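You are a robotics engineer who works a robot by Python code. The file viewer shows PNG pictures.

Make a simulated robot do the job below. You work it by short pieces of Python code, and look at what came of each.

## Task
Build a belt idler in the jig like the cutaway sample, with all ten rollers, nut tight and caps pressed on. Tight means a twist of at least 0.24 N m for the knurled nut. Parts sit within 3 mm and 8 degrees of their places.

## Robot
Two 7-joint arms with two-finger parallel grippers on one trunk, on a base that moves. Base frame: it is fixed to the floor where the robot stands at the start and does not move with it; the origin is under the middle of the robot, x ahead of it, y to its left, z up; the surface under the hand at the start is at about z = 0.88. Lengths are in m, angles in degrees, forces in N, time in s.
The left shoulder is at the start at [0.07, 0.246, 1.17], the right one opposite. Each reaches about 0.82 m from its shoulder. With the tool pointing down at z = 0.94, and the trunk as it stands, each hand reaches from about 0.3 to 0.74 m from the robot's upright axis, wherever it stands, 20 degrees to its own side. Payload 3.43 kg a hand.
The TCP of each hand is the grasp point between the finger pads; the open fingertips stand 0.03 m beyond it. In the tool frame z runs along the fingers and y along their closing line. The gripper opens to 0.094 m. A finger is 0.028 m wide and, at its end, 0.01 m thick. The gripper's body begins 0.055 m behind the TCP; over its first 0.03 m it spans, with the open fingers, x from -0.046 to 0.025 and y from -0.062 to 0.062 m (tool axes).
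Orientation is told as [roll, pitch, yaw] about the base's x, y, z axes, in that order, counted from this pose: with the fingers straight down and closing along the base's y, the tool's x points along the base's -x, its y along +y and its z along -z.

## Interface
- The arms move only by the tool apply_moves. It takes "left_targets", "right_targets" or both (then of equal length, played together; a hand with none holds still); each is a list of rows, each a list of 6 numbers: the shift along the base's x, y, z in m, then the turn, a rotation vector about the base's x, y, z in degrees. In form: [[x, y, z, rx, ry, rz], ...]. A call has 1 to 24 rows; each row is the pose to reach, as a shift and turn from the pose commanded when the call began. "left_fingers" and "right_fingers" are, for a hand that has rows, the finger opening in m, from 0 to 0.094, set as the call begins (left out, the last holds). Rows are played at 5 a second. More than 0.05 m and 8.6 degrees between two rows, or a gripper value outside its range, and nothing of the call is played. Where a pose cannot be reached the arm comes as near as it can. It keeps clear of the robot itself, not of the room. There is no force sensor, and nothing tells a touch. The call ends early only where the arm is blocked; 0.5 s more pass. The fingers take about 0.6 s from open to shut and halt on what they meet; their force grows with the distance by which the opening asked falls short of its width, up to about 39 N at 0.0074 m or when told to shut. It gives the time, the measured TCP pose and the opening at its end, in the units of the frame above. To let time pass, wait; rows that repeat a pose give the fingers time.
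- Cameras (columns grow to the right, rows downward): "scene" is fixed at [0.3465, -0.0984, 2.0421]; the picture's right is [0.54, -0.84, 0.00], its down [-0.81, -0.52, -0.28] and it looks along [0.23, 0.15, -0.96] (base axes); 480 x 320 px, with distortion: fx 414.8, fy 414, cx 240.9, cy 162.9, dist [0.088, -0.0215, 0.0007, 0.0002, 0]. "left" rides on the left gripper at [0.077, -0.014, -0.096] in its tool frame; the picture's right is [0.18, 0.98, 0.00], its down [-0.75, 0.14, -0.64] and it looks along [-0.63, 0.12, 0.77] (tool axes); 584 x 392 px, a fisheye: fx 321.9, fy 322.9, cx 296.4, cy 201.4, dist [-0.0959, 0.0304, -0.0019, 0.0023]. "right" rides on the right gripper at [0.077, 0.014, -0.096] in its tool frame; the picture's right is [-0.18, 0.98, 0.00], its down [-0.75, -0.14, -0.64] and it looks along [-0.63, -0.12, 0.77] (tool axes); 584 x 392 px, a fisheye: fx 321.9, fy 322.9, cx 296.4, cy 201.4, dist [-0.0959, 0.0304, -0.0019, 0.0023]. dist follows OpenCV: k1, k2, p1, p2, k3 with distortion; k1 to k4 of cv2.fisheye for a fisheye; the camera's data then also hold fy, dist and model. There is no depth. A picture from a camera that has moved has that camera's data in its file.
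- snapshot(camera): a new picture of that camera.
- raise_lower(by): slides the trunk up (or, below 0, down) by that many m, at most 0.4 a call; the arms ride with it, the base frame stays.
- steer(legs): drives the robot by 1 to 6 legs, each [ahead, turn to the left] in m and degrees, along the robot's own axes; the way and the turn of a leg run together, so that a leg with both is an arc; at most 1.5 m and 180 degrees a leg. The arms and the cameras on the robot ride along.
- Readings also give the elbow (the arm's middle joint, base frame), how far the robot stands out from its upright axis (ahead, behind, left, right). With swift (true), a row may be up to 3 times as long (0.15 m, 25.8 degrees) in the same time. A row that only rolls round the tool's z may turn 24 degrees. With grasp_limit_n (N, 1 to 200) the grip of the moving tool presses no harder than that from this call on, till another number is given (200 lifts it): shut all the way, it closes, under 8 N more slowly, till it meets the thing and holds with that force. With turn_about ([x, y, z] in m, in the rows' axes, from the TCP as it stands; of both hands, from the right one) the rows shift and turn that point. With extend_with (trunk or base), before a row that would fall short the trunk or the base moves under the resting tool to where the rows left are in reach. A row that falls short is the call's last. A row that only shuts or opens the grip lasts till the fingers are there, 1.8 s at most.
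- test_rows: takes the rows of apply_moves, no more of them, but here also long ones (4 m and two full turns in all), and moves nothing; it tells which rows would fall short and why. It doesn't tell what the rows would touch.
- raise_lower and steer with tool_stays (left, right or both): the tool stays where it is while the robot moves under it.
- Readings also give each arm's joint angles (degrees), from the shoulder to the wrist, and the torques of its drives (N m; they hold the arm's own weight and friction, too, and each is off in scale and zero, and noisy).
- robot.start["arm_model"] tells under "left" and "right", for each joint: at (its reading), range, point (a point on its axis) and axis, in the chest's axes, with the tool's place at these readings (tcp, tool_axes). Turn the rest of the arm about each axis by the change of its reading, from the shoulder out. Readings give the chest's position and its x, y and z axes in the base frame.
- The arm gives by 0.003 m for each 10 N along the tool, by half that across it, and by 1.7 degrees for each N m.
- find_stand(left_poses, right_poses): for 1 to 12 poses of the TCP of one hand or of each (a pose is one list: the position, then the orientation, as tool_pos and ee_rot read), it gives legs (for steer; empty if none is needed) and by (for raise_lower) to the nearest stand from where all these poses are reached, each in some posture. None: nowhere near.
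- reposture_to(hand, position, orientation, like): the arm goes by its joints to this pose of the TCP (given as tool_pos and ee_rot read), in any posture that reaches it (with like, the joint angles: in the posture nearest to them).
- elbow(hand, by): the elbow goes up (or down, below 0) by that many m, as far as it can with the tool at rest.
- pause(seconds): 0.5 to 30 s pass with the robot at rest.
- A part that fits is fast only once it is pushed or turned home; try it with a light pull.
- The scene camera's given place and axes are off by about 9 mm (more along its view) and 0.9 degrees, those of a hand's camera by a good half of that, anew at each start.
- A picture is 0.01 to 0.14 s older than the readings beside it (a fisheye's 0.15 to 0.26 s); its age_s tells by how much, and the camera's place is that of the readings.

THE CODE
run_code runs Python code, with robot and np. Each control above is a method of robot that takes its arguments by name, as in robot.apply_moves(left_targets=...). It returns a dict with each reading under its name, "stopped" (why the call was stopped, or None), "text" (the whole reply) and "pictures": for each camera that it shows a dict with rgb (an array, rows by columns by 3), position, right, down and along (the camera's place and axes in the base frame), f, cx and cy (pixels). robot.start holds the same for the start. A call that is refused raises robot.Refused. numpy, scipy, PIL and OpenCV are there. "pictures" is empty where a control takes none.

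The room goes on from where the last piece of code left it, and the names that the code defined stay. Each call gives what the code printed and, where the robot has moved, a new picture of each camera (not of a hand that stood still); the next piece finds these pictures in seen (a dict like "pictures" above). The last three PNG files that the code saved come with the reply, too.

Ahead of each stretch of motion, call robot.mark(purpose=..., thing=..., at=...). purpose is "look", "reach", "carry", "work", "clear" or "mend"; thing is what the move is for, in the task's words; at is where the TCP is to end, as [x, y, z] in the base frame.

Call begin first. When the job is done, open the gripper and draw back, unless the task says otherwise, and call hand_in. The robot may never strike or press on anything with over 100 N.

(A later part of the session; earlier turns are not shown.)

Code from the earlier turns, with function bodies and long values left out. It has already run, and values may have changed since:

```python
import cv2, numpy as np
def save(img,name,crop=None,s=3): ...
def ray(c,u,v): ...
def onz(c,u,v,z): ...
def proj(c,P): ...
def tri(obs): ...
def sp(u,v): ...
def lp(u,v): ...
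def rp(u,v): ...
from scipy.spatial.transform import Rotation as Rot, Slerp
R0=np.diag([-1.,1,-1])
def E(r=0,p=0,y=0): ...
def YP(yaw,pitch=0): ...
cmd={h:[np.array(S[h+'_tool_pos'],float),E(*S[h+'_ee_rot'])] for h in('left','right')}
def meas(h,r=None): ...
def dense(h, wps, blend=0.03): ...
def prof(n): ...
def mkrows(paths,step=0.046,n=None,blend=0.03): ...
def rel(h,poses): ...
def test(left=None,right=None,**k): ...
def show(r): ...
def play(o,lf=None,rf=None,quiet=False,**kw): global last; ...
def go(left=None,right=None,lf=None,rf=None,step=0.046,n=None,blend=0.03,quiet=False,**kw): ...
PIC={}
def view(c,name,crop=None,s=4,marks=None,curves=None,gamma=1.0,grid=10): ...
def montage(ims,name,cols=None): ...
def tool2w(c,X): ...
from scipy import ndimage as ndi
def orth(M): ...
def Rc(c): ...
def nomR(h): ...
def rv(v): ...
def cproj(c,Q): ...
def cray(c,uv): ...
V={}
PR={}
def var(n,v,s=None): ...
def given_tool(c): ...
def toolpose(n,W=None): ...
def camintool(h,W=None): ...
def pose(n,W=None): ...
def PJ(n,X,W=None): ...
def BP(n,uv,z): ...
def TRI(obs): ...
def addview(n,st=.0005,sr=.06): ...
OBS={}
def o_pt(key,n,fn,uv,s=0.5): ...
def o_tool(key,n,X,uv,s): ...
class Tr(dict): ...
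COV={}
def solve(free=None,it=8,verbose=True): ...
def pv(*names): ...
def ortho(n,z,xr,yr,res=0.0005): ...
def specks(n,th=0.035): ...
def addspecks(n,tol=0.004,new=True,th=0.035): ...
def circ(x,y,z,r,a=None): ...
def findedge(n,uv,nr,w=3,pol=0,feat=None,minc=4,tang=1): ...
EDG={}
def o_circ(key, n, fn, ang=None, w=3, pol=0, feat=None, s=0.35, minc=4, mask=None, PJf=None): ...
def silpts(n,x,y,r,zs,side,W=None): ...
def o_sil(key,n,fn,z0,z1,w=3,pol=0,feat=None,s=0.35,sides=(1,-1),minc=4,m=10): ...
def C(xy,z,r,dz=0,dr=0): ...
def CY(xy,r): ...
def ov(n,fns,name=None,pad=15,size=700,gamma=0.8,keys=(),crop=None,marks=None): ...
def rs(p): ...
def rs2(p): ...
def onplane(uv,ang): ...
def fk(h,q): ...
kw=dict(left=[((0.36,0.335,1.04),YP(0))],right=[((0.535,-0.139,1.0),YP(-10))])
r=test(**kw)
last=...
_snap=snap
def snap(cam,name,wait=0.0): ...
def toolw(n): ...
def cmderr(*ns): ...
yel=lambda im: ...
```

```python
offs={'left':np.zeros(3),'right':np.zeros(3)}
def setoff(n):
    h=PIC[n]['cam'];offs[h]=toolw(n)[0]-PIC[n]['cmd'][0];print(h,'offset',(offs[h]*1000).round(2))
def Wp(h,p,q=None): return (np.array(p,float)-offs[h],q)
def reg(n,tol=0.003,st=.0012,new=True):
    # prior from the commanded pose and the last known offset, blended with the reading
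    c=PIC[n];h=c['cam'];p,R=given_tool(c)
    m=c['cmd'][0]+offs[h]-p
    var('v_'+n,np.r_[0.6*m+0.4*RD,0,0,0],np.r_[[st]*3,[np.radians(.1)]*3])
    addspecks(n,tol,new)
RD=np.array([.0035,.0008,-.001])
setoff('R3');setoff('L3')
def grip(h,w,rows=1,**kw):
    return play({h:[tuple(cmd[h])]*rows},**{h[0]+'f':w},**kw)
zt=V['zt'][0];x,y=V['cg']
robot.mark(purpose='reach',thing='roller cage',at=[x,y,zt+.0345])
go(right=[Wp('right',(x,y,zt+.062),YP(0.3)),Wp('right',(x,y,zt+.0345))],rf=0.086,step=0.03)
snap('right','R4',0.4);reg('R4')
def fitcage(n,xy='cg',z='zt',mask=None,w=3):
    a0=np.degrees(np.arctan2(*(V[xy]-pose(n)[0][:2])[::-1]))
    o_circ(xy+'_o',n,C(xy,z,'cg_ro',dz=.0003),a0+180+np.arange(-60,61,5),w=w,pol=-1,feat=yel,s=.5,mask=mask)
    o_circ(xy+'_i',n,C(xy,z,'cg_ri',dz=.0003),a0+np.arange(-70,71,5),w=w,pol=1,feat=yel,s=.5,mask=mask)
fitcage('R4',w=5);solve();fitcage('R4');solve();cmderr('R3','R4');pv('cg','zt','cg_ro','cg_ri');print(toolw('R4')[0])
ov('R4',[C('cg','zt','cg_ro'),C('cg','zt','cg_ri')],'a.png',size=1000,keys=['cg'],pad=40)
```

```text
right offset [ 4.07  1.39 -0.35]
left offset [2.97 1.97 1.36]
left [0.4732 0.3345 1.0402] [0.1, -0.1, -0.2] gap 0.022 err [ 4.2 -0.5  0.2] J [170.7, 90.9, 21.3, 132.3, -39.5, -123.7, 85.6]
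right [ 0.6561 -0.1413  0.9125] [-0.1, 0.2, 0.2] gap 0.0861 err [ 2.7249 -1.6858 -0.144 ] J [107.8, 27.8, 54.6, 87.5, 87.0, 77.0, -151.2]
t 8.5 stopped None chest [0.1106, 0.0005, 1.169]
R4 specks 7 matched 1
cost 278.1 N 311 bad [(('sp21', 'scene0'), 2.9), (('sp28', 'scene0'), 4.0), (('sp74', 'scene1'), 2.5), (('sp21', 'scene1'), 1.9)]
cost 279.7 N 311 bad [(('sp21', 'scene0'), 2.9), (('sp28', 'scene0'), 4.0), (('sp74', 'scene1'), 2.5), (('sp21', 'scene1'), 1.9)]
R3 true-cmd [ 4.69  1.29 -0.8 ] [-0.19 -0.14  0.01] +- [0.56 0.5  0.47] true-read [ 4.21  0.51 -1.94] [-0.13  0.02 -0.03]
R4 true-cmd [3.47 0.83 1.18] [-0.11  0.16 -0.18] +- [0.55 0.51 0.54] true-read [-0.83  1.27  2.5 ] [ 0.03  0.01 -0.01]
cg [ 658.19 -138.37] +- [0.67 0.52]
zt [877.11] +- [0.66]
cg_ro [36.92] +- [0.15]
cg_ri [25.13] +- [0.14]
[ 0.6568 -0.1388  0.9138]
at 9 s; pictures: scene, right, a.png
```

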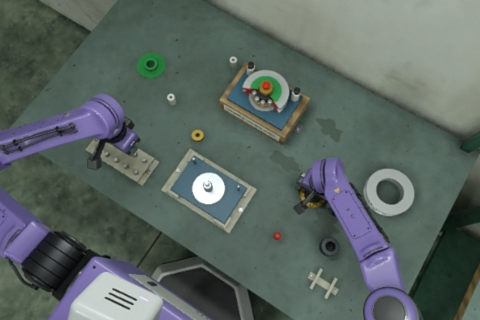

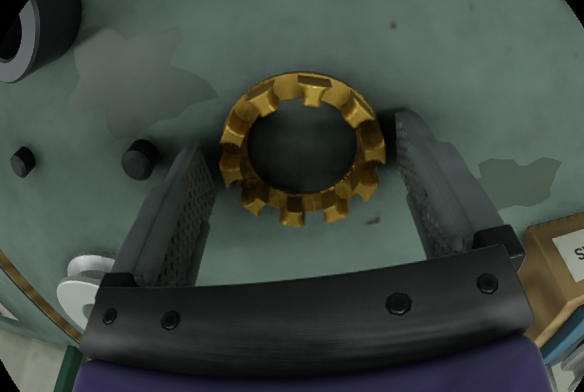

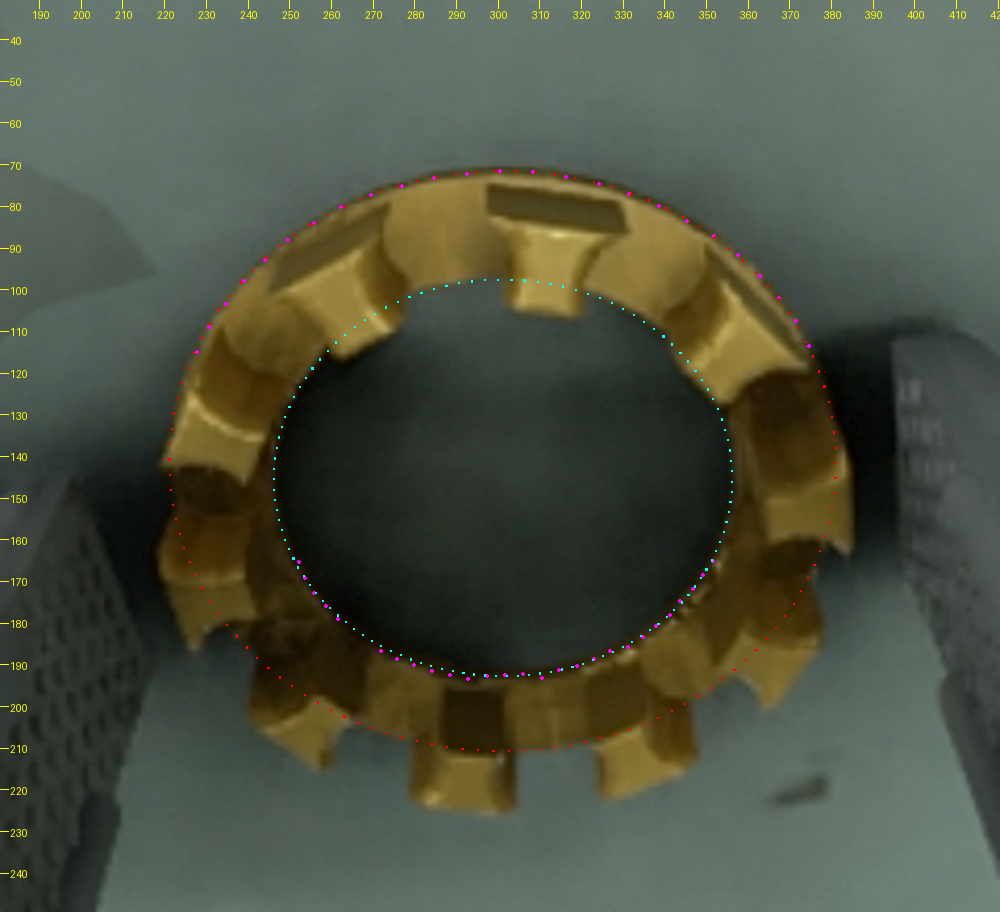

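```python
STN='1'
def cmdprior(n,stn,s=.0005):
    h=PIC[n]['cam'];k='O'+stn+h
    if k not in V: var(k,offs[h] if stn!='0' else np.zeros(3),.004)
    pc,qc=PIC[n]['cmd'];Rcm=qc.as_matrix()@R0
    def f(W):
        p,R=toolpose(n,W);D=R@Rcm.T
        return np.r_[(p-pc-W[k])/s,np.array([D[2,1]-D[1,2],D[0,2]-D[2,0],D[1,0]-D[0,1]])/2/np.radians(.15)]
    f.rob=3;OBS[('cmd',n)]=f
    PR['v_'+n]=(np.zeros(6),np.r_[[.002]*3,[np.radians(.1)]*3])
for n in('left0','L1','L2','right0','R1','R2'): cmdprior(n,'0')
for n in('L3','R3','R4'): cmdprior(n,'1')
# patch landmarks on the table plane
RES=0.0005;HP=14
def hpass(n,z,xr,yr):
    o,uv=ortho(n,z,xr,yr,RES);g=np.log(o.astype(np.float32).mean(2)+5)
    valid=(uv[...,0]>2)&(uv[...,0]<PIC[n]['rgb'].shape[1]-3)&(uv[...,1]>2)&(uv[...,1]<PIC[n]['rgb'].shape[0]-3)
    sm=cv2.GaussianBlur(o.astype(np.float32),(0,0),2)
    tab=(sm[...,1]/(sm[...,0]+1)>1.03)&(sm[...,1]/(sm[...,0]+1)<1.42)&(sm[...,1]/(sm[...,2]+1)>1.02)&(sm[...,1]/(sm[...,2]+1)<1.3)&(sm[...,1]>40)&valid
    if PIC[n]['cam']!='scene': tab&=~handmask(n)[np.clip(uv[...,1],0,391).astype(int),np.clip(uv[...,0],0,583).astype(int)]
    return cv2.GaussianBlur(g,(0,0),1.6)-cv2.GaussianBlur(g,(0,0),6),tab,uv
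def PJh(n,X,W=None):
    o,Q=camintool(PIC[n]['cam'],W);return cproj(PIC[n],(np.atleast_2d(X)@R0-o)@Q)
def handmask(n):
    c=PIC[n]
    if '_hm' not in c:
        m=np.zeros((392,584),np.uint8);g=c['gap']/2
        for s in(1,-1):
            for box in(((.0155,),(g-.001,g+.012),(-.031,-.005)),((.0175,),(g-.001,g+.022),(-.012,.06))):
                X=np.array([[a*box[0][0],s*y,z] for a in(1,-1) for y in box[1] for z in box[2]])
                cv2.fillConvexPoly(m,cv2.convexHull(PJh(n,X).astype(np.int32)),1)
        poly=[(60,285),(300,272),(540,235),(584,392),(40,392)] if c['cam']=='right' else [(80,205),(300,240),(530,255),(560,392),(50,392)]
        cv2.fillPoly(m,[np.array(poly,np.int32)],1);c['_hm']=m>0
    return c['_hm']
LM={}
XR=(0.35,0.95);YR=(-0.47,0.62)
def landmarks(n,tol=0.003,new=True):
    z=V['zt'][0];g,tab,uv=hpass(n,z,XR,YR);ok=ndi.minimum_filter(tab,2*HP+5)
    res=np.maximum(np.linalg.norm(np.gradient(uv,axis=0),axis=2)**-1,np.linalg.norm(np.gradient(uv,axis=1),axis=2)**-1)*RES
    k=0;w=int(tol/RES);o=pose(n)[0]
    for m,T_ in LM.items():
        if (m,n) in OBS: k+=1;continue
        i=int(round((XR[1]-V[m][0])/RES));j=int(round((YR[1]-V[m][1])/RES))
        if not(HP+w<i<g.shape[0]-HP-w-1 and HP+w<j<g.shape[1]-HP-w-1) or not ok[i,j] or res[i,j]>0.003: continue
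        r=cv2.matchTemplate(g[i-HP-w:i+HP+w+1,j-HP-w:j+HP+w+1],T_,cv2.TM_CCOEFF_NORMED);a,b=np.unravel_index(r.argmax(),r.shape)
        if r[a,b]<0.8 or a in(0,2*w) or b in(0,2*w): continue
        da=.5*(r[a-1,b]-r[a+1,b])/(r[a-1,b]-2*r[a,b]+r[a+1,b]);db=.5*(r[a,b-1]-r[a,b+1])/(r[a,b-1]-2*r[a,b]+r[a,b+1])
        X=np.array([XR[1]-(i+a-w+da)*RES,YR[1]-(j+b-w+db)*RES,z])
        o_pt(m,n,(lambda W,m=m:np.r_[W[m],W['zt']]),PJ(n,X)[0],(0.15+0.00012/res[i,j])*(1 if r[a,b]>.92 else 1.7));k+=1
    nn=0
    if new:
        e=cv2.cornerMinEigenVal(g,15,3)*ok*(res<0.0016)
        pk=(e==ndi.maximum_filter(e,21))&(e>1.0e-5)
        ex=np.array([V[m] for m in LM]).reshape(-1,2)
        for i,j in zip(*np.nonzero(pk)):
            X=np.array([XR[1]-i*RES,YR[1]-j*RES,z]);T_=g[i-HP:i+HP+1,j-HP:j+HP+1].copy()
            if T_.shape!=(2*HP+1,2*HP+1) or (len(ex) and np.linalg.norm(ex-X[:2],axis=1).min()<0.009): continue
            m='lm%d'%len(LM);LM[m]=T_;var(m,X[:2]);o_pt(m,n,(lambda W,m=m:np.r_[W[m],W['zt']]),uv[i,j],0.15+0.00012/res[i,j]);nn+=1
    print(n,'landmarks matched',k,'new',nn)
for n in('R3','R2','R1','L3','L1','L2','R4','right0','left0'): landmarks(n)
for n in('R3','R2','R1','L3','L1','L2','R4','right0','left0'): landmarks(n,new=False)
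for k in [k for k in OBS if k[0].startswith('sp') and k[1][:5]!='scene' and min(np.linalg.norm(V[m]-V[k[0]]) for m in LM)<0.004 and not (k[0],'scene0') in OBS]: del OBS[k]
solve();pv('he_left','he_right','zt','cg','sh','fl_z','O0left','O0right','O1left','O1right')
cmderr('left0','L1','L2','L3','right0','R1','R2','R3','R4')
ims=[view(PIC[n],None,None,1.4,marks=[PJ(n,np.r_[V[m],V['zt']])[0] for m in LM if (m,n) in OBS],grid=0) for n in('R2','R3','R4','L3')]
montage(ims,'a.png',2)
```

```text
R3 landmarks matched 0 new 178
R2 landmarks matched 18 new 104
R1 landmarks matched 42 new 62
L3 landmarks matched 12 new 62
L1 landmarks matched 7 new 42
L2 landmarks matched 12 new 24
R4 landmarks matched 16 new 22
right0 landmarks matched 57 new 38
left0 landmarks matched 38 new 7
R3 landmarks matched 185 new 0
R2 landmarks matched 131 new 0
R1 landmarks matched 107 new 0
L3 landmarks matched 80 new 0
L1 landmarks matched 49 new 0
L2 landmarks matched 38 new 0
R4 landmarks matched 38 new 0
right0 landmarks matched 95 new 0
left0 landmarks matched 45 new 0
cost 668.8 N 1323 bad [(('sp21', 'scene0'), 2.9), (('sp28', 'scene0'), 4.1), (('sp33', 'left0'), 1.9), (('sp21', 'scene1'), 1.9), (('lm174', 'R2'), 4.4), (('lm225', 'R2'), 1.9), (('lm192', 'R1'), 4.2), (('lm197', 'R1'), 2.1), (('lm199', 'R1'), 3.6), (('lm243', 'R1'), 5.4), (('lm370', 'L2'), 4.6), (('lm391', 'L2'), 6.0), (('lm139', 'R4'), 4.3), (('lm186', 'right0'), 4.0), (('lm227', 'right0'), 5.0), (('lm248', 'right0'), 3.3), (('lm254', 'right0'), 3.2), (('lm257', 'right0'), 3.9), (('lm269', 'right0'), 2.6), (('lm285', 'right0'), 2.9), (('lm450', 'right0'), 3.3), (('lm452', 'right0'), 2.0), (('lm453', 'right0'), 2.9), (('lm192', 'left0'), 2.8), (('lm353', 'left0'), 2.4), (('lm366', 'left0'), 4.4), (('lm368', 'left0'), 1.8), (('lm369',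 'left0'), 3.3), (('lm372', 'left0'), 1.9), (('lm383', 'left0'), 4.0), (('lm445', 'left0'), 2.1), (('lm535', 'left0'), 4.1), (('lm475', 'R3'), 4.6), (('lm448', 'L3'), 7.0), (('lm456', 'L3'), 6.7), (('lm536', 'L3'), 4.1), (('lm535', 'L2'), 3.2), (('lm537', 'L2'), 5.5)]
he_left [-3.31 -5.42 -2.65] [-0.57  0.15 -0.23] +- [0.28 0.24 0.39] [0.08 0.07 0.06]
he_right [-5.94 -1.09  6.27] [ 0.36 -0.39 -0.21] +- [0.25 0.21 0.35] [0.06 0.07 0.07]
zt [877.36] +- [0.77]
cg [ 657.73 -138.79] +- [0.76 0.7 ]
sh [509.69 120.66] +- [0.68 0.66]
fl_z [899.02] +- [0.79]
O0left [-0.82  0.88  1.37] +- [0.77 0.77 0.77]
O0right [ 1.04 -0.31  0.21] +- [0.74 0.75 0.75]
O1left [1.83 2.01 0.27] +- [0.89 0.89 0.86]
O1right [3.46 0.65 0.74] +- [0.79 0.77 0.81]
left0 true-cmd [-0.6   1.09  2.13] [ 0.06 -0.07  0.06] +- [0.76 0.75 0.77] true-read [-0.65  0.09  0.48] [ 0.1  -0.11  0.09]
L1 true-cmd [-2.    1.18  0.3 ] [0.08 0.11 0.03] +- [0.75 0.77 0.69] true-read [-1.44  1.39 -1.56] [ 0.07  0.12 -0.07]
L2 true-cmd [-0.23  0.34  1.51] [ 0.   -0.13 -0.08] +- [0.77 0.77 0.74] true-read [ 0.18 -1.67  0.84] [-0.11 -0.02 -0.02]
L3 true-cmd [1.81 2.01 0.26] [ 0.09 -0.01 -0.05] +- [0.75 0.75 0.72] true-read [ 2.67  1.18 -2.67] [-0.12  0.04  0.1 ]
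right0 true-cmd [1.03 0.09 0.84] [ 0.13 -0.11  0.03] +- [0.73 0.76 0.74] true-read [-0.73 -0.47  0.57] [ 0.04 -0.05  0.01]
R1 true-cmd [ 0.71 -0.87 -0.1 ] [ 0.08  0.04 -0.11] +- [0.73 0.74 0.7 ] true-read [-1.3  -0.39 -0.73] [0.04 0.07 0.07]
R2 true-cmd [ 1.41 -0.2  -0.02] [-0.07 -0.05  0.03] +- [0.68 0.68 0.68] true-read [-0.25 -0.94  0.38] [-0.01 -0.07  0.03]
R3 true-cmd [ 4.09  0.93 -0.34] [-0.14 -0.06  0.01] +- [0.7  0.69 0.68] true-read [ 3.61  0.14 -1.48] [-0.08  0.1  -0.02]
R4 true-cmd [2.81 0.36 1.99] [-0.1   0.17 -0.18] +- [0.71 0.69 0.7 ] true-read [-1.49  0.8   3.31] [ 0.03  0.02 -0.01]
at 9 s; pictures: a.png
```

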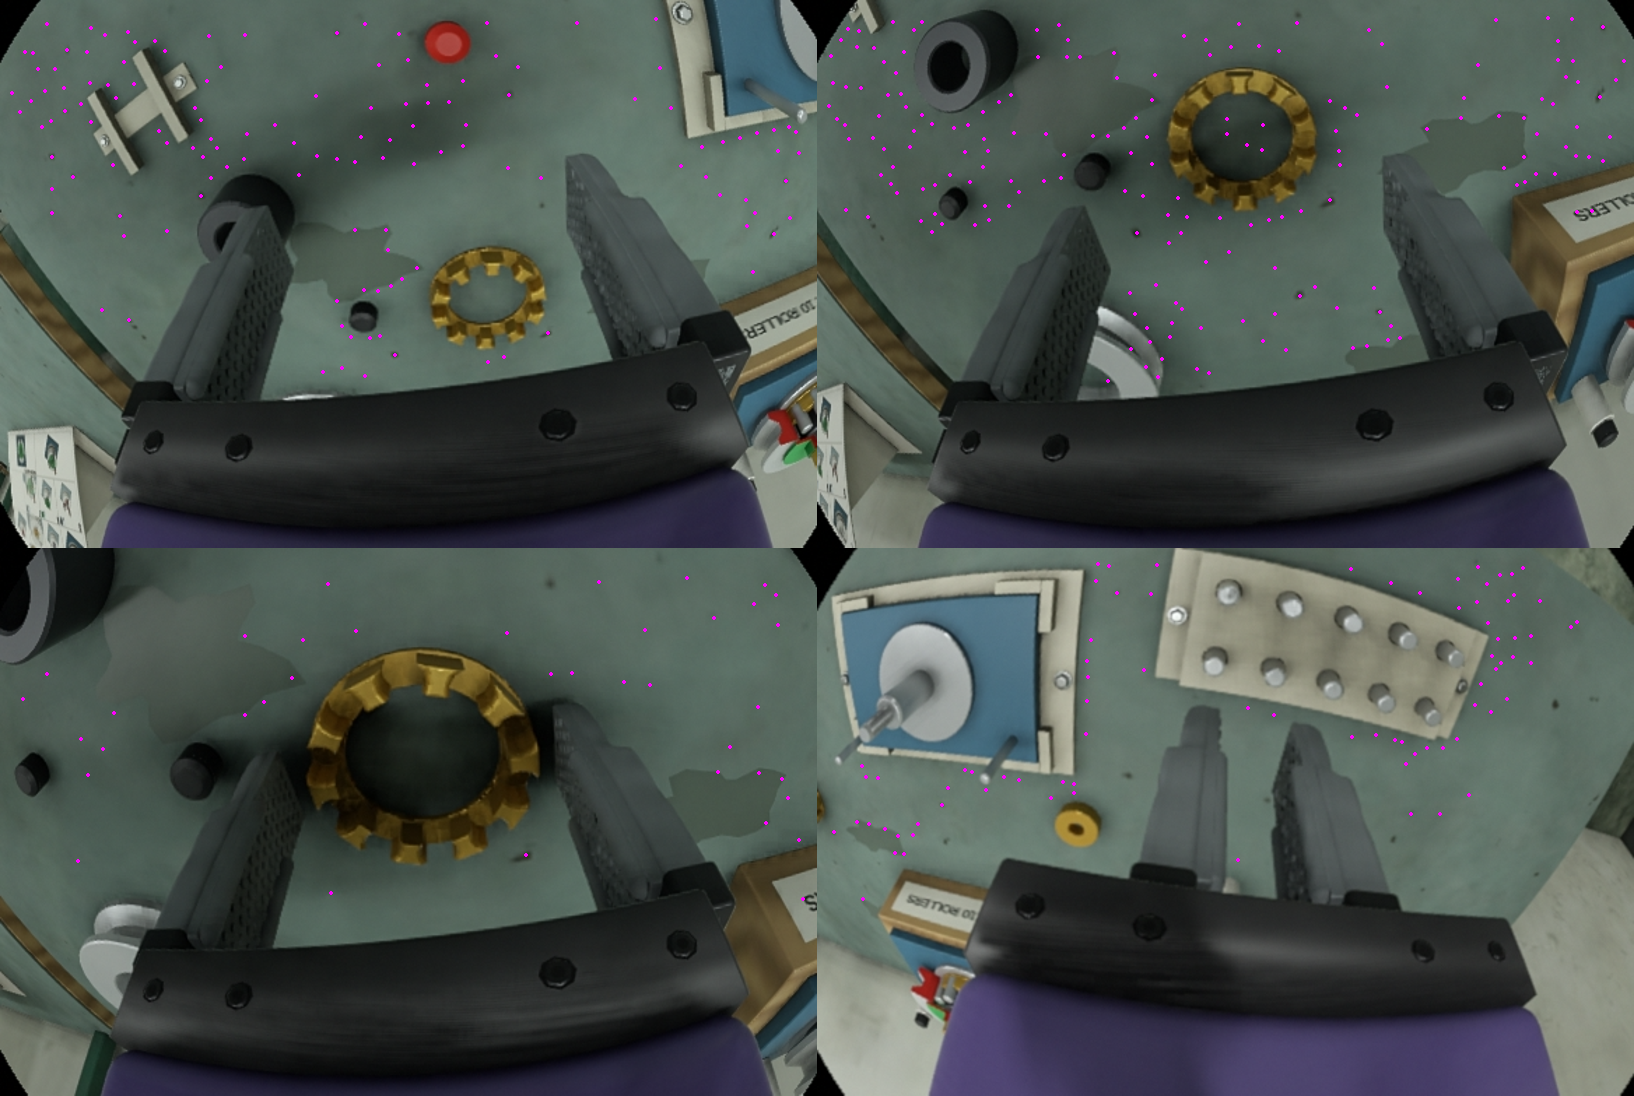

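```python
for k in [k for k in OBS if k[0].startswith('lm')]: del OBS[k]
for m in LM: del V[m]
LM={}
def hpass(n,z,xr,yr):
    o,uv=ortho(n,z,xr,yr,RES);g=np.log(o.astype(np.float32).mean(2)+5)
    valid=(uv[...,0]>2)&(uv[...,0]<PIC[n]['rgb'].shape[1]-3)&(uv[...,1]>2)&(uv[...,1]<PIC[n]['rgb'].shape[0]-3)
    sm=cv2.GaussianBlur(o.astype(np.float32),(0,0),2)
    tab=(sm[...,1]/(sm[...,0]+1)>1.03)&(sm[...,1]/(sm[...,0]+1)<1.42)&(sm[...,1]/(sm[...,2]+1)>1.0)&(sm[...,1]/(sm[...,2]+1)<1.3)&(sm[...,1]>35)&valid
    if PIC[n]['cam']!='scene': tab&=~handmask(n)[np.clip(uv[...,1],0,391).astype(int),np.clip(uv[...,0],0,583).astype(int)]
    return cv2.GaussianBlur(g,(0,0),1.6)-cv2.GaussianBlur(g,(0,0),4),tab,uv
HP=11
import inspect
KEEP=[(0.36,0.59,-0.005,0.25),(0.405,0.51,0.28,0.51),(0.72,0.92,-0.02,0.27),(0.42,0.51,-0.34,-0.22),(0.69,0.86,-0.40,-0.23)]
def landmarks(n,tol=0.003,new=True,th=1.0e-4,quiet=False):
    z=V['zt'][0];g,tab,uv=hpass(n,z,XR,YR);ok=ndi.minimum_filter(tab,2*HP+3)
    res=np.maximum(np.linalg.norm(np.gradient(uv,axis=0),axis=2)**-1,np.linalg.norm(np.gradient(uv,axis=1),axis=2)**-1)*RES
    k=0;w=int(tol/RES)
    for m,T_ in LM.items():
        if (m,n) in OBS: k+=1;continue
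        i=int(round((XR[1]-V[m][0])/RES));j=int(round((YR[1]-V[m][1])/RES))
        if not(HP+w<i<g.shape[0]-HP-w-1 and HP+w<j<g.shape[1]-HP-w-1) or not ok[i,j] or res[i,j]>0.003: continue
        G=g[i-HP-w:i+HP+w+1,j-HP-w:j+HP+w+1]
        r=cv2.matchTemplate(G,T_,cv2.TM_CCOEFF_NORMED);a,b=np.unravel_index(r.argmax(),r.shape)
        if r[a,b]<0.82 or a in(0,2*w) or b in(0,2*w): continue
        if not .4<G[a:a+2*HP+1,b:b+2*HP+1].std()/T_.std()<2.2: continue
        da=.5*(r[a-1,b]-r[a+1,b])/(r[a-1,b]-2*r[a,b]+r[a+1,b]);db=.5*(r[a,b-1]-r[a,b+1])/(r[a,b-1]-2*r[a,b]+r[a,b+1])
        X=np.array([XR[1]-(i+a-w+da)*RES,YR[1]-(j+b-w+db)*RES,z])
        o_pt(m,n,(lambda W,m=m:np.r_[W[m],W['zt']]),PJ(n,X)[0],(0.15+0.00012/res[i,j])*(1 if r[a,b]>.92 else 1.7));k+=1
    nn=0
    if new:
        gx=cv2.Sobel(g,cv2.CV_32F,1,0)/8;gy=cv2.Sobel(g,cv2.CV_32F,0,1)/8;B=lambda a:cv2.GaussianBlur(a,(0,0),3.5)
        a,b,c=B(gx*gx),B(gx*gy),B(gy*gy);d=np.sqrt((a-c)**2/4+b*b);l0=(a+c)/2-d;l1=(a+c)/2+d
        e=np.sqrt(np.maximum(l0,0))*ok*(res<0.0016)*(l0>.2*l1)
        pk=(e==ndi.maximum_filter(e,17))&(e>0.0022)
        ex=np.array([V[m] for m in LM]).reshape(-1,2)
        for i,j in zip(*np.nonzero(pk)):
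            X=np.array([XR[1]-i*RES,YR[1]-j*RES,z]);T_=g[i-HP:i+HP+1,j-HP:j+HP+1].copy()
            if any(q[0]<X[0]<q[1] and q[2]<X[1]<q[3] for q in KEEP[2:]) or (0.43<X[0]<0.59 and 0<X[1]<0.245) or (0.41<X[0]<0.505 and 0.285<X[1]<0.505): continue
            if T_.shape!=(2*HP+1,2*HP+1) or (len(ex) and np.linalg.norm(ex-X[:2],axis=1).min()<0.007): continue
            m='lm%d'%len(LM);LM[m]=T_;var(m,X[:2]);o_pt(m,n,(lambda W,m=m:np.r_[W[m],W['zt']]),uv[i,j],0.15+0.00012/res[i,j]);nn+=1
    if not quiet: print(n,'landmarks matched',k,'new',nn)
ALL=['R3','R2','R1','L3','L1','L2','R4','right0','left0']
for n in ALL: landmarks(n,quiet=True)
for n in ALL: landmarks(n,new=False)
for k in [k for k in OBS if k[0].startswith('sp') and k[1][:5]!='scene' and min(np.linalg.norm(V[m]-V[k[0]]) for m in LM)<0.004 and not (k[0],'scene0') in OBS]: del OBS[k]
keep={k:OBS.pop(k) for k in [('cg_o','R4'),('cg_i','R4'),('cmd','R4')]}
def prune(th=3):
    for k in [k for k in OBS if k[0][:2] in('sp','lm') and np.sqrt(np.mean(OBS[k](V)**2))>th]: del OBS[k]
solve(verbose=False);prune();solve();pv('he_left','he_right','zt','cg','sh','fl_z')
cmderr('left0','L1','L2','L3','right0','R1','R2','R3','R4')
print(fk('right',[107.8,27.8,54.6,87.5,87.0,77.0,-151.2])[0]-fk('right',[118.1,30.2,56.4,91.7,89.7,86.1,-144.7])[0],PIC['R4']['cmd'][0]-PIC['R3']['cmd'][0])
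ims=[view(PIC[n],None,None,1.4,marks=[PJ(n,np.r_[V[m],V['zt']])[0] for m in LM if (m,n) in OBS],grid=0) for n in('R2','R3','R4','L3')]
montage(ims,'a.png',2)
```

```text
R3 landmarks matched 56 new 0
R2 landmarks matched 41 new 0
R1 landmarks matched 38 new 0
L3 landmarks matched 16 new 0
L1 landmarks matched 11 new 0
L2 landmarks matched 9 new 0
R4 landmarks matched 17 new 0
right0 landmarks matched 39 new 0
left0 landmarks matched 14 new 0
cost 363.9 N 483 bad [(('sp21', 'scene0'), 2.8), (('sp21', 'scene1'), 1.8), (('lm41', 'R3'), 3.0), (('lm62', 'R1'), 2.5), (('lm43', 'R4'), 2.6), (('lm30', 'right0'), 2.9), (('lm84', 'right0'), 2.8)]
he_left [-3.42 -5.62 -2.74] [-0.53  0.22 -0.2 ] +- [0.29 0.26 0.39] [0.08 0.08 0.07]
he_right [-5.92 -1.19  6.34] [ 0.35 -0.36 -0.2 ] +- [0.25 0.22 0.35] [0.07 0.07 0.07]
zt [877.29] +- [0.78]
cg [ 657.43 -138.6 ] +- [0.79 0.72]
sh [509.64 120.73] +- [0.69 0.67]
fl_z [899.24] +- [0.8]
left0 true-cmd [-0.56  1.15  2.18] [ 0.03 -0.08  0.06] +- [0.78 0.76 0.79] true-read [-0.61  0.16  0.54] [ 0.07 -0.11  0.08]
L1 true-cmd [-2.    1.02  0.21] [0.08 0.09 0.03] +- [0.76 0.8  0.7 ] true-read [-1.44  1.23 -1.64] [ 0.08  0.1  -0.06]
L2 true-cmd [-0.27  0.18  2.17] [ 0.02 -0.11 -0.05] +- [0.79 0.79 0.77] true-read [ 0.14 -1.83  1.5 ] [-0.1  -0.    0.01]
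L3 true-cmd [2.02 1.81 0.85] [ 0.1  -0.01 -0.07] +- [0.77 0.78 0.74] true-read [ 2.89  0.97 -2.07] [-0.1   0.05  0.08]
right0 true-cmd [0.87 0.19 0.4 ] [ 0.12 -0.12  0.01] +- [0.74 0.77 0.75] true-read [-0.89 -0.37  0.13] [ 0.03 -0.07 -0.  ]
R1 true-cmd [ 0.6  -0.63 -0.4 ] [ 0.07  0.04 -0.12] +- [0.74 0.76 0.71] true-read [-1.4  -0.15 -1.03] [0.03 0.07 0.06]
R2 true-cmd [ 1.45 -0.16 -0.19] [-0.07  0.    0.  ] +- [0.7  0.7  0.69] true-read [-0.2  -0.91  0.22] [-0.01 -0.02  0.01]
R3 true-cmd [ 3.99  1.08 -0.6 ] [-0.15 -0.05 -0.02] +- [0.72 0.7  0.69] true-read [ 3.5   0.3  -1.74] [-0.09  0.11 -0.06]
R4 true-cmd [2.68 0.33 2.13] [-0.09  0.18 -0.14] +- [0.72 0.71 0.71] true-read [-1.62  0.77  3.44] [0.05 0.02 0.03]
[ 0.0103 -0.0017 -0.0873] [ 0.0094 -0.0006 -0.0874]
at 9 s; pictures: a.png
```

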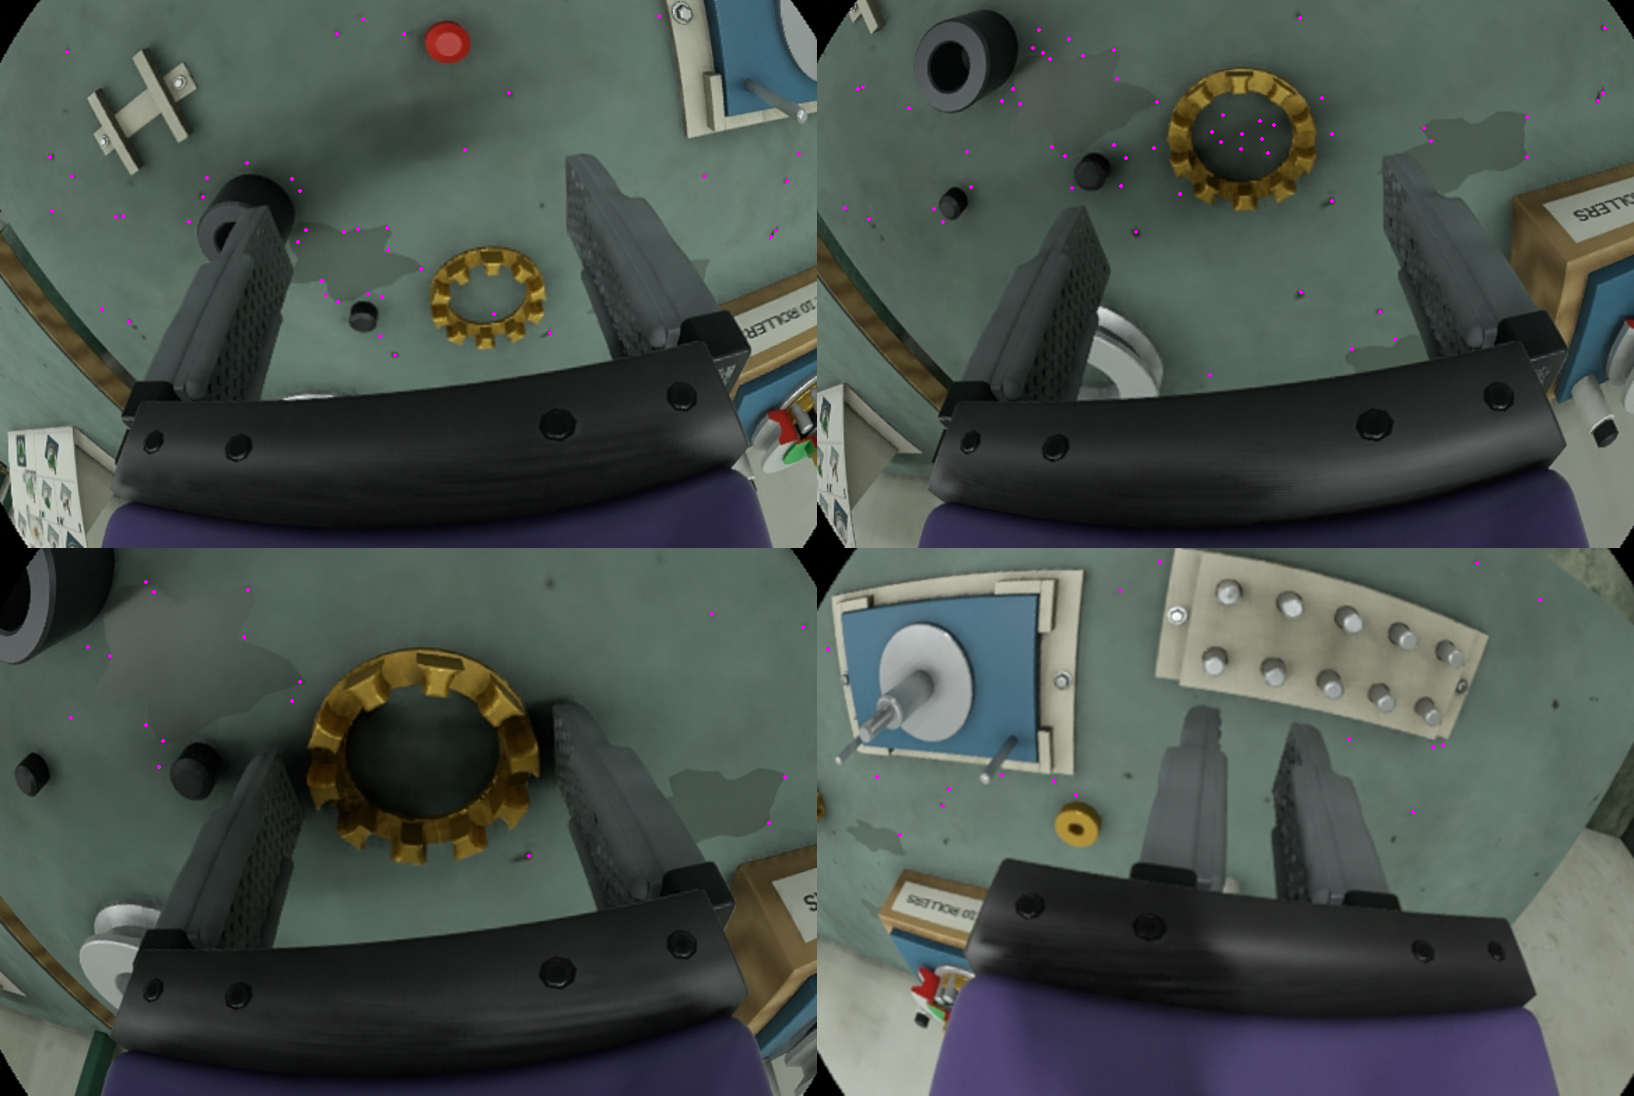

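```python
snap('left','L4');snap('right','R4b')
def flow(a,b,boxes):
    for (x0,y0,x1,y1) in boxes:
        A=PIC[a]['rgb'][y0:y1,x0:x1].astype(np.float32).mean(2);B=PIC[b]['rgb'][y0:y1,x0:x1].astype(np.float32).mean(2)
        M=np.eye(2,3,dtype=np.float32);cc,M=cv2.findTransformECC(A,B,M,cv2.MOTION_TRANSLATION,(3,100,1e-6),None,3);print((x0,y0),M[:,2].round(2),round(cc,3))
flow('L3','L4',[(20,20,120,150),(150,10,200,170),(240,5,350,110),(400,40,490,140),(160,175,210,220),(130,240,260,290)])
flow('R4',"R4b",[(215,65,390,230),(5,5,90,90),(380,280,500,330)])
print(PIC['L4']['position']-PIC['L3']['position'],PIC['R4b']['position']-PIC['R4']['position'])
print(last['chest axes'],last['robot x, y, heading'],last['trunk travel left (down, up)'])
```

```text
(20, 20) [0.65 1.23] 0.983
(150, 10) [0.39 1.2 ] 0.98
(240, 5) [-0.15  1.55] 0.987
(400, 40) [-0.67  1.17] 0.989
(160, 175) [0.4  0.31] 0.937
(130, 240) [0.02 0.06] 0.995
(215, 65) [-0. -0.] 1.0
(5, 5) [ 0.   -0.01] 1.0
(380, 280) [-0.01 -0.02] 0.999
[ 0.0026  0.0005 -0.0019] [0. 0. 0.]
[[1.0, -0.0001, -0.0003], [0.0001, 1.0, -0.0001], [0.0003, 0.0001, 1.0]] [0.1105, 0.0003, 0.1] [-0.75, 0.09]
at 9 s; pictures: none, as the robot has not moved
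```

```python
def reg(n,tol=0.003,new=True,quiet=False,s=.0006):
    c=PIC[n];h=c['cam'];p,R=given_tool(c)
    var('v_'+n,np.r_[c['cmd'][0]+offs[h]-p,0,0,0],1);cmdprior(n,STN,s)
    landmarks(n,tol,new,quiet=quiet)
cmdprior('L3','1',.003);cmdprior('R3','1',.003);OBS.update(keep)
reg('L4');addspecks('L4',.004,False);o_circ('fl','L4',C('sh','fl_z','fl_r'),w=3,pol=-1)
solve();cmderr('L3','L4','R3','R4');setoff('R4');setoff('L4');pv('cg','zt');print(toolw('R4')[0])
```

```text
L4 landmarks matched 9 new 6
L4 specks 18 matched 14
cost 401.0 N 513 bad [(('sp21', 'scene0'), 2.8), (('sp21', 'scene1'), 1.8), (('lm41', 'R3'), 2.6), (('lm62', 'R1'), 2.5), (('lm43', 'R4'), 2.9), (('lm30', 'right0'), 2.9), (('lm84', 'right0'), 2.8)]
L3 true-cmd [2.3  1.82 0.78] [ 0.1   0.04 -0.08] +- [0.72 0.74 0.7 ] true-read [ 3.16  0.98 -2.15] [-0.1   0.09  0.07]
L4 true-cmd [0.62 1.75 1.52] [ 0.08 -0.04 -0.09] +- [0.72 0.73 0.7 ] true-read [-0.97  0.52  0.62] [-0.06 -0.07  0.07]
R3 true-cmd [ 4.13  1.03 -0.76] [-0.16 -0.07 -0.01] +- [0.7  0.69 0.67] true-read [ 3.65  0.25 -1.9 ] [-0.09  0.09 -0.05]
R4 true-cmd [2.78 0.32 1.84] [-0.06  0.17 -0.12] +- [0.7  0.69 0.69] true-read [-1.52  0.76  3.15] [0.07 0.02 0.05]
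right offset [2.78 0.32 1.84]
left offset [0.62 1.75 1.52]
cg [ 657.76 -138.76] +- [0.76 0.7 ]
zt [877.12] +- [0.76]
[ 0.6562 -0.1393  0.9145]
at 9 s; pictures: none, as the robot has not moved
```

```python
zt=V['zt'][0];x,y=V['cg']
go(right=[Wp('right',(x,y,zt+.035))],n=1,quiet=True)
r=grip('right',0.0,grasp_limit_n=20)
snap('right','R5',0.5);reg('R5')
var('cg5',V['cg']);fitcage('R5','cg5');solve(verbose=False);fitcage('R5','cg5',w=2);solve();cmderr('R4','R5');pv('cg','cg5','zt')
def tohand(n,X):
    p,R=toolpose(n);return ((np.atleast_2d(X)-p)@R)@R0
print('held',tohand('R5',np.r_[V['cg5'],V['zt']])*1000)
ov('R5',[C('cg5','zt','cg_ro'),C('cg5','zt','cg_ri')],'a.png',size=1000,keys=['cg'],pad=40,marks=PJh('R5',[[a*.014,b*r['right_finger_gap']/2,-.03] for a in(1,-1) for b in(1,-1)]))
```

```text
left [0.473  0.3345 1.0402] [0.1, -0.1, -0.2] gap 0.022 err [ 4.  -0.5  0.2] J [170.7, 90.9, 21.3, 132.3, -39.5, -123.7, 85.6]
right [ 0.6583 -0.1392  0.9107] [-0.1, 0.2, 0.3] gap 0.0723 err [ 3.3211 -0.1251  0.4205] J [107.4, 27.4, 54.7, 86.9, 87.1, 76.8, -151.5]
t 10.3 stopped None chest [0.1103, 0.0005, 1.1689]
R5 landmarks matched 10 new 1
cost 437.9 N 523 bad [(('sp21', 'scene0'), 2.8), (('sp21', 'scene1'), 1.8), (('lm41', 'R3'), 2.6), (('lm43', 'R3'), 3.0), (('lm62', 'R1'), 2.5), (('lm30', 'right0'), 2.9), (('lm84', 'right0'), 2.9)]
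R4 true-cmd [2.66 0.39 1.82] [-0.07  0.17 -0.13] +- [0.66 0.65 0.65] true-read [-1.64  0.83  3.13] [0.07 0.02 0.04]
R5 true-cmd [ 3.12  0.55 -0.57] [-0.01  0.16  0.1 ] +- [0.67 0.66 0.65] true-read [ 0.62 -0.51  0.53] [ 0.06 -0.03  0.01]
cg [ 657.71 -138.71] +- [0.72 0.66]
cg5 [ 657.95 -139.07] +- [0.72 0.67]
zt [877.12] +- [0.73]
held [[ -0.0723  -0.5414 -32.5888]]
at 10 s; pictures: scene, right, a.png
```

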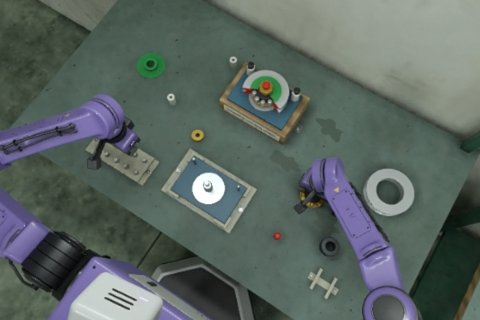

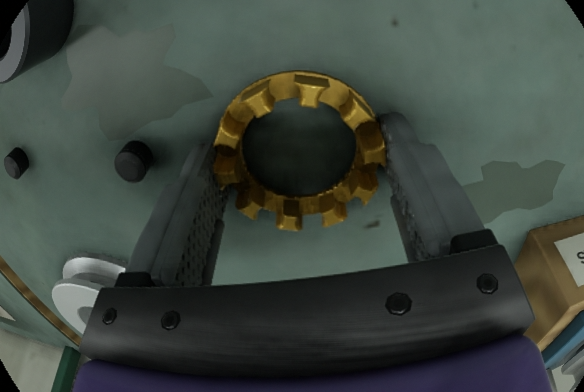

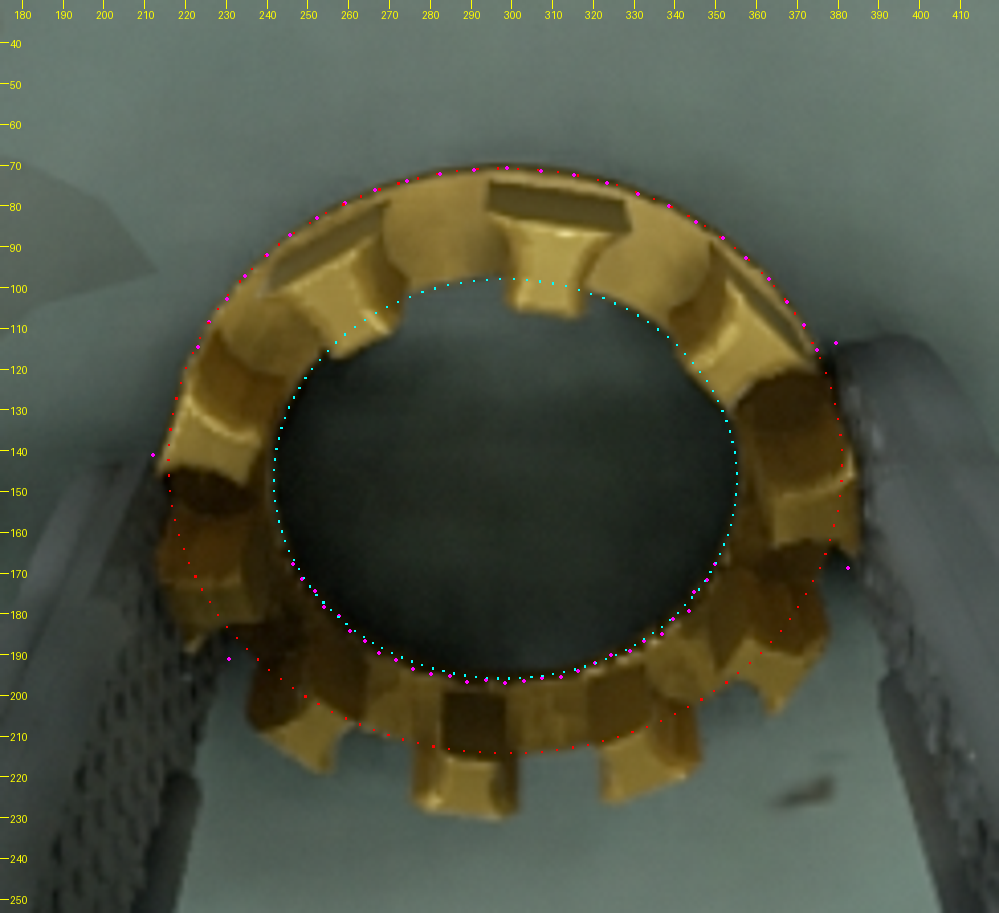

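```python
for n in('L1','R1','L2','R2','R4'): cmdprior(n,'1' if n=='R4' else '0',.0018)
for n in('left0','right0'): cmdprior(n,'0',.0008)
solve(verbose=False);setoff('R5');setoff('L4')
def look(h,name,**k):
    global last
    last=robot.pause(seconds=0.5);snap(h,name);reg(name,**k)
x,y=V['sh'];p=V['cg5']
robot.mark(purpose='carry',thing='roller cage',at=[x,y,V['fl_z'][0]+.0326])
go(right=[Wp('right',(p[0],p[1],0.985),YP(0.3)),Wp('right',(x+.03,y-.07,1.02),YP(14)),Wp('right',(x,y,1.012),YP(18))],blend=0.05)
look('right','R6');snap('left','L5');reg('L5')
ov('R6',[C('sh','fl_z','fl_r'),C('sh','sh_z',.006),C('sh','fl_z',.012),C('sh','fl_z',.012,dz=.042)],'a.png',crop=(0,0,584,300),size=1750)
```

```text
right offset [ 2.91  0.55 -0.59]
left offset [0.75 1.61 1.59]
left [0.4731 0.3346 1.0402] [0.1, -0.1, -0.2] gap 0.022 err [ 4.1 -0.4  0.2] J [170.7, 90.9, 21.3, 132.3, -39.5, -123.7, 85.6]
right [0.5098 0.1212 1.0133] [-0.1, -0.1, 17.7] gap 0.0723 err [2.9521 1.0894 0.7128] J [115.5, -3.7, 72.1, 87.4, 91.7, 87.4, -140.3]
t 12.9 stopped None chest [0.1104, 0.0007, 1.1689]
R6 landmarks matched 20 new 19
L5 landmarks matched 18 new 3
at 13 s; pictures: scene, right, a.png
```

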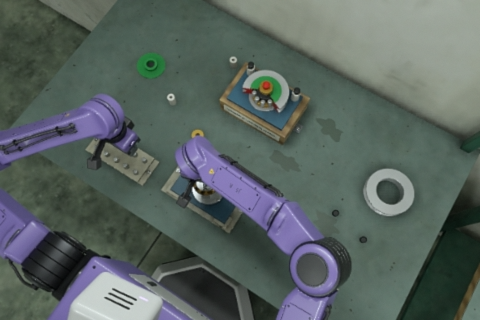

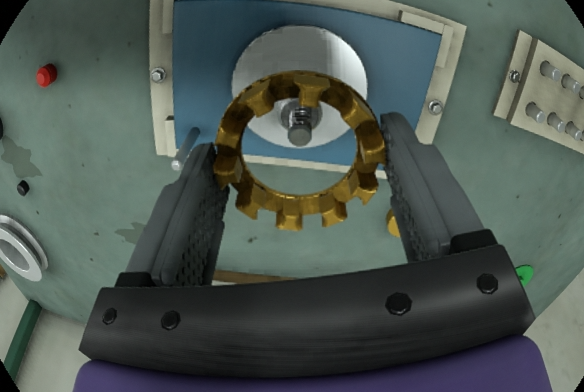

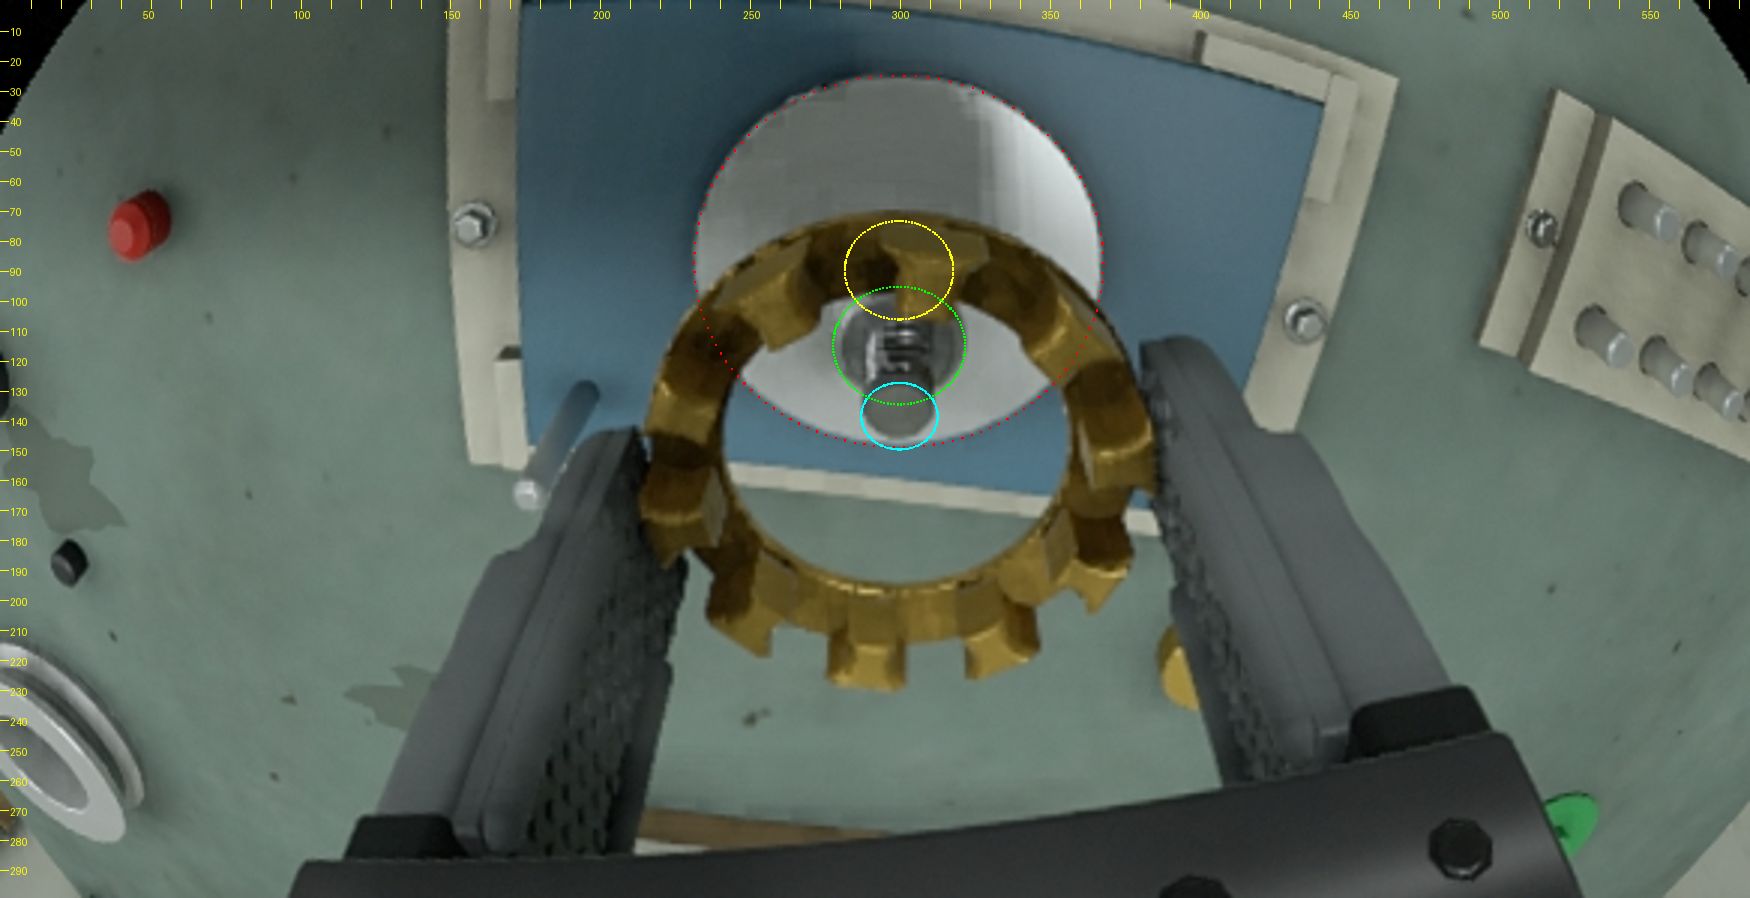

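```python
def o_line(key,n,fn,w=3,pol=0,feat=None,s=0.3,m=14,mask=None,minc=5):
    A,B=fn(V);t=np.linspace(0,1,m)[:,None];uv=PJ(n,A+(B-A)*t);tg=PJ(n,A+(B-A)*(t+.001))-uv;tg/=np.linalg.norm(tg,axis=1)[:,None];nr=np.c_[tg[:,1],-tg[:,0]]
    e,i=findedge(n,uv,nr,w,pol,feat,minc)
    if mask is not None and len(e):
        k=np.array([mask(*p) for p in e],bool);e,i=e[k],i[k]
    EDG[(key,n)]=e
    if len(e)<3: OBS.pop((key,n),None);return
    tt=t[i];nn=nr[i]
    def f(W):
        A,B=fn(W);return ((PJ(n,A+(B-A)*tt,W)-e)*nn).sum(1)/s*.6
    f.rob=1.2;OBS[(key,n)]=f
def cylmask(n,items,pj=None,grow=3):
    m=np.zeros((392,584),np.uint8);pj=pj or PJ
    for x,y,z0,z1,r in items:
        uv=np.vstack([pj(n,circ(x,y,z0,r)),pj(n,circ(x,y,z1,r))]);cv2.fillConvexPoly(m,cv2.convexHull(np.clip(uv,-500,1000).astype(np.int32)),1)
    return ndi.binary_dilation(m>0,iterations=grow) if grow else m>0
def ringmask(n,x,y,z0,z1,ri,ro,pj=None,grow=3):
    pj=pj or PJ
    m=cylmask(n,[(x,y,z0,z1,ro)],pj,0)&~(cylmask(n,[(x,y,z0,z0,ri)],pj,0)&cylmask(n,[(x,y,z1,z1,ri)],pj,0))
    return ndi.binary_dilation(m,iterations=grow)
def MK(M): return lambda u,v:not M[int(np.clip(round(v),0,391)),int(np.clip(round(u),0,583))]
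def heldcage(n): return ringmask(n,-.00007,-.00054,-.0326,-.0196,.025,.037,PJh)
M6=handmask('R6')|heldcage('R6')
o_circ('fl','R6',C('sh','fl_z','fl_r'),w=3,pol=-1,mask=MK(M6|cylmask('R6',[(*V['sh'],.9,.968,.007)])))
solve();cmderr('R5','R6','L4','L5');pv('sh','fl_z','fl_r','zt')
p1,e=TRI([('R6',175.3,164),('left0',129.7,61),('scene0',238,186.4),('L4',15.8,151.8)]);print('pinR top',p1,e)
p2,e=TRI([('right0',506.9,173),('left0',228.3,65.6),('scene0',193.7,158.7),('L4',120.8,165.8)]);print('pinL top',p2,e)
print('screwR',TRI([('R6',157.7,74.3),('left0',128.7,26.7),('right0',391.4,141.4),('R1',551.7,40.3)]))
print('screwL',TRI([('R6',434.9,106.7),('left0',263,31.6),('L4',176.5,95.8)]))
ims=[view(ortho(n,0.894,(0.425,0.595),(-0.01,0.25),0.00033)[0],None,None,1,grid=50) for n in('R6','L4','L2','right0')]
montage(ims,'a.png',2)
```

```text
cost 459.1 N 579 bad [(('sp21', 'scene0'), 2.8), (('sp21', 'scene1'), 1.8), (('lm41', 'R3'), 2.5), (('lm43', 'R3'), 3.3), (('lm62', 'R1'), 2.5), (('lm30', 'right0'), 2.8), (('lm84', 'right0'), 2.8), (('lm18', 'R6'), 2.3), (('lm96', 'L5'), 3.0)]
R5 true-cmd [ 2.82  0.64 -0.57] [-0.01  0.16  0.1 ] +- [0.66 0.66 0.63] true-read [ 0.32 -0.43  0.53] [ 0.06 -0.02  0.02]
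R6 true-cmd [2.68 0.76 0.95] [-0.02 -0.23 -0.09] +- [0.58 0.57 0.61] true-read [0.33 0.5  0.97] [ 0.   -0.03 -0.03]
L4 true-cmd [0.83 1.29 1.42] [ 0.09 -0.05 -0.1 ] +- [0.67 0.7  0.64] true-read [-0.76  0.06  0.53] [-0.06 -0.08  0.06]
L5 true-cmd [1.21 1.42 1.33] [ 0.09  0.03 -0.1 ] +- [0.68 0.71 0.65] true-read [-0.28 -0.01  0.43] [-0.06  0.    0.05]
sh [509.76 120.45] +- [0.59 0.56]
fl_z [899.22] +- [0.74]
fl_r [45.84] +- [0.09]
zt [877.27] +- [0.74]
pinR top [0.5517 0.0462 0.9395] [0.5125 1.5742 0.705  0.695 ]
pinL top [0.552  0.1941 0.9395] [0.5819 0.9018 1.4017 0.8311]
screwR (array([0.5099, 0.0131, 0.8827]), array([0.8361, 0.8416, 0.2983, 0.2077]))
screwL (array([0.5096, 0.2287, 0.8823]), array([0.2695, 0.7061, 0.726 ]))
at 13 s; pictures: a.png
```

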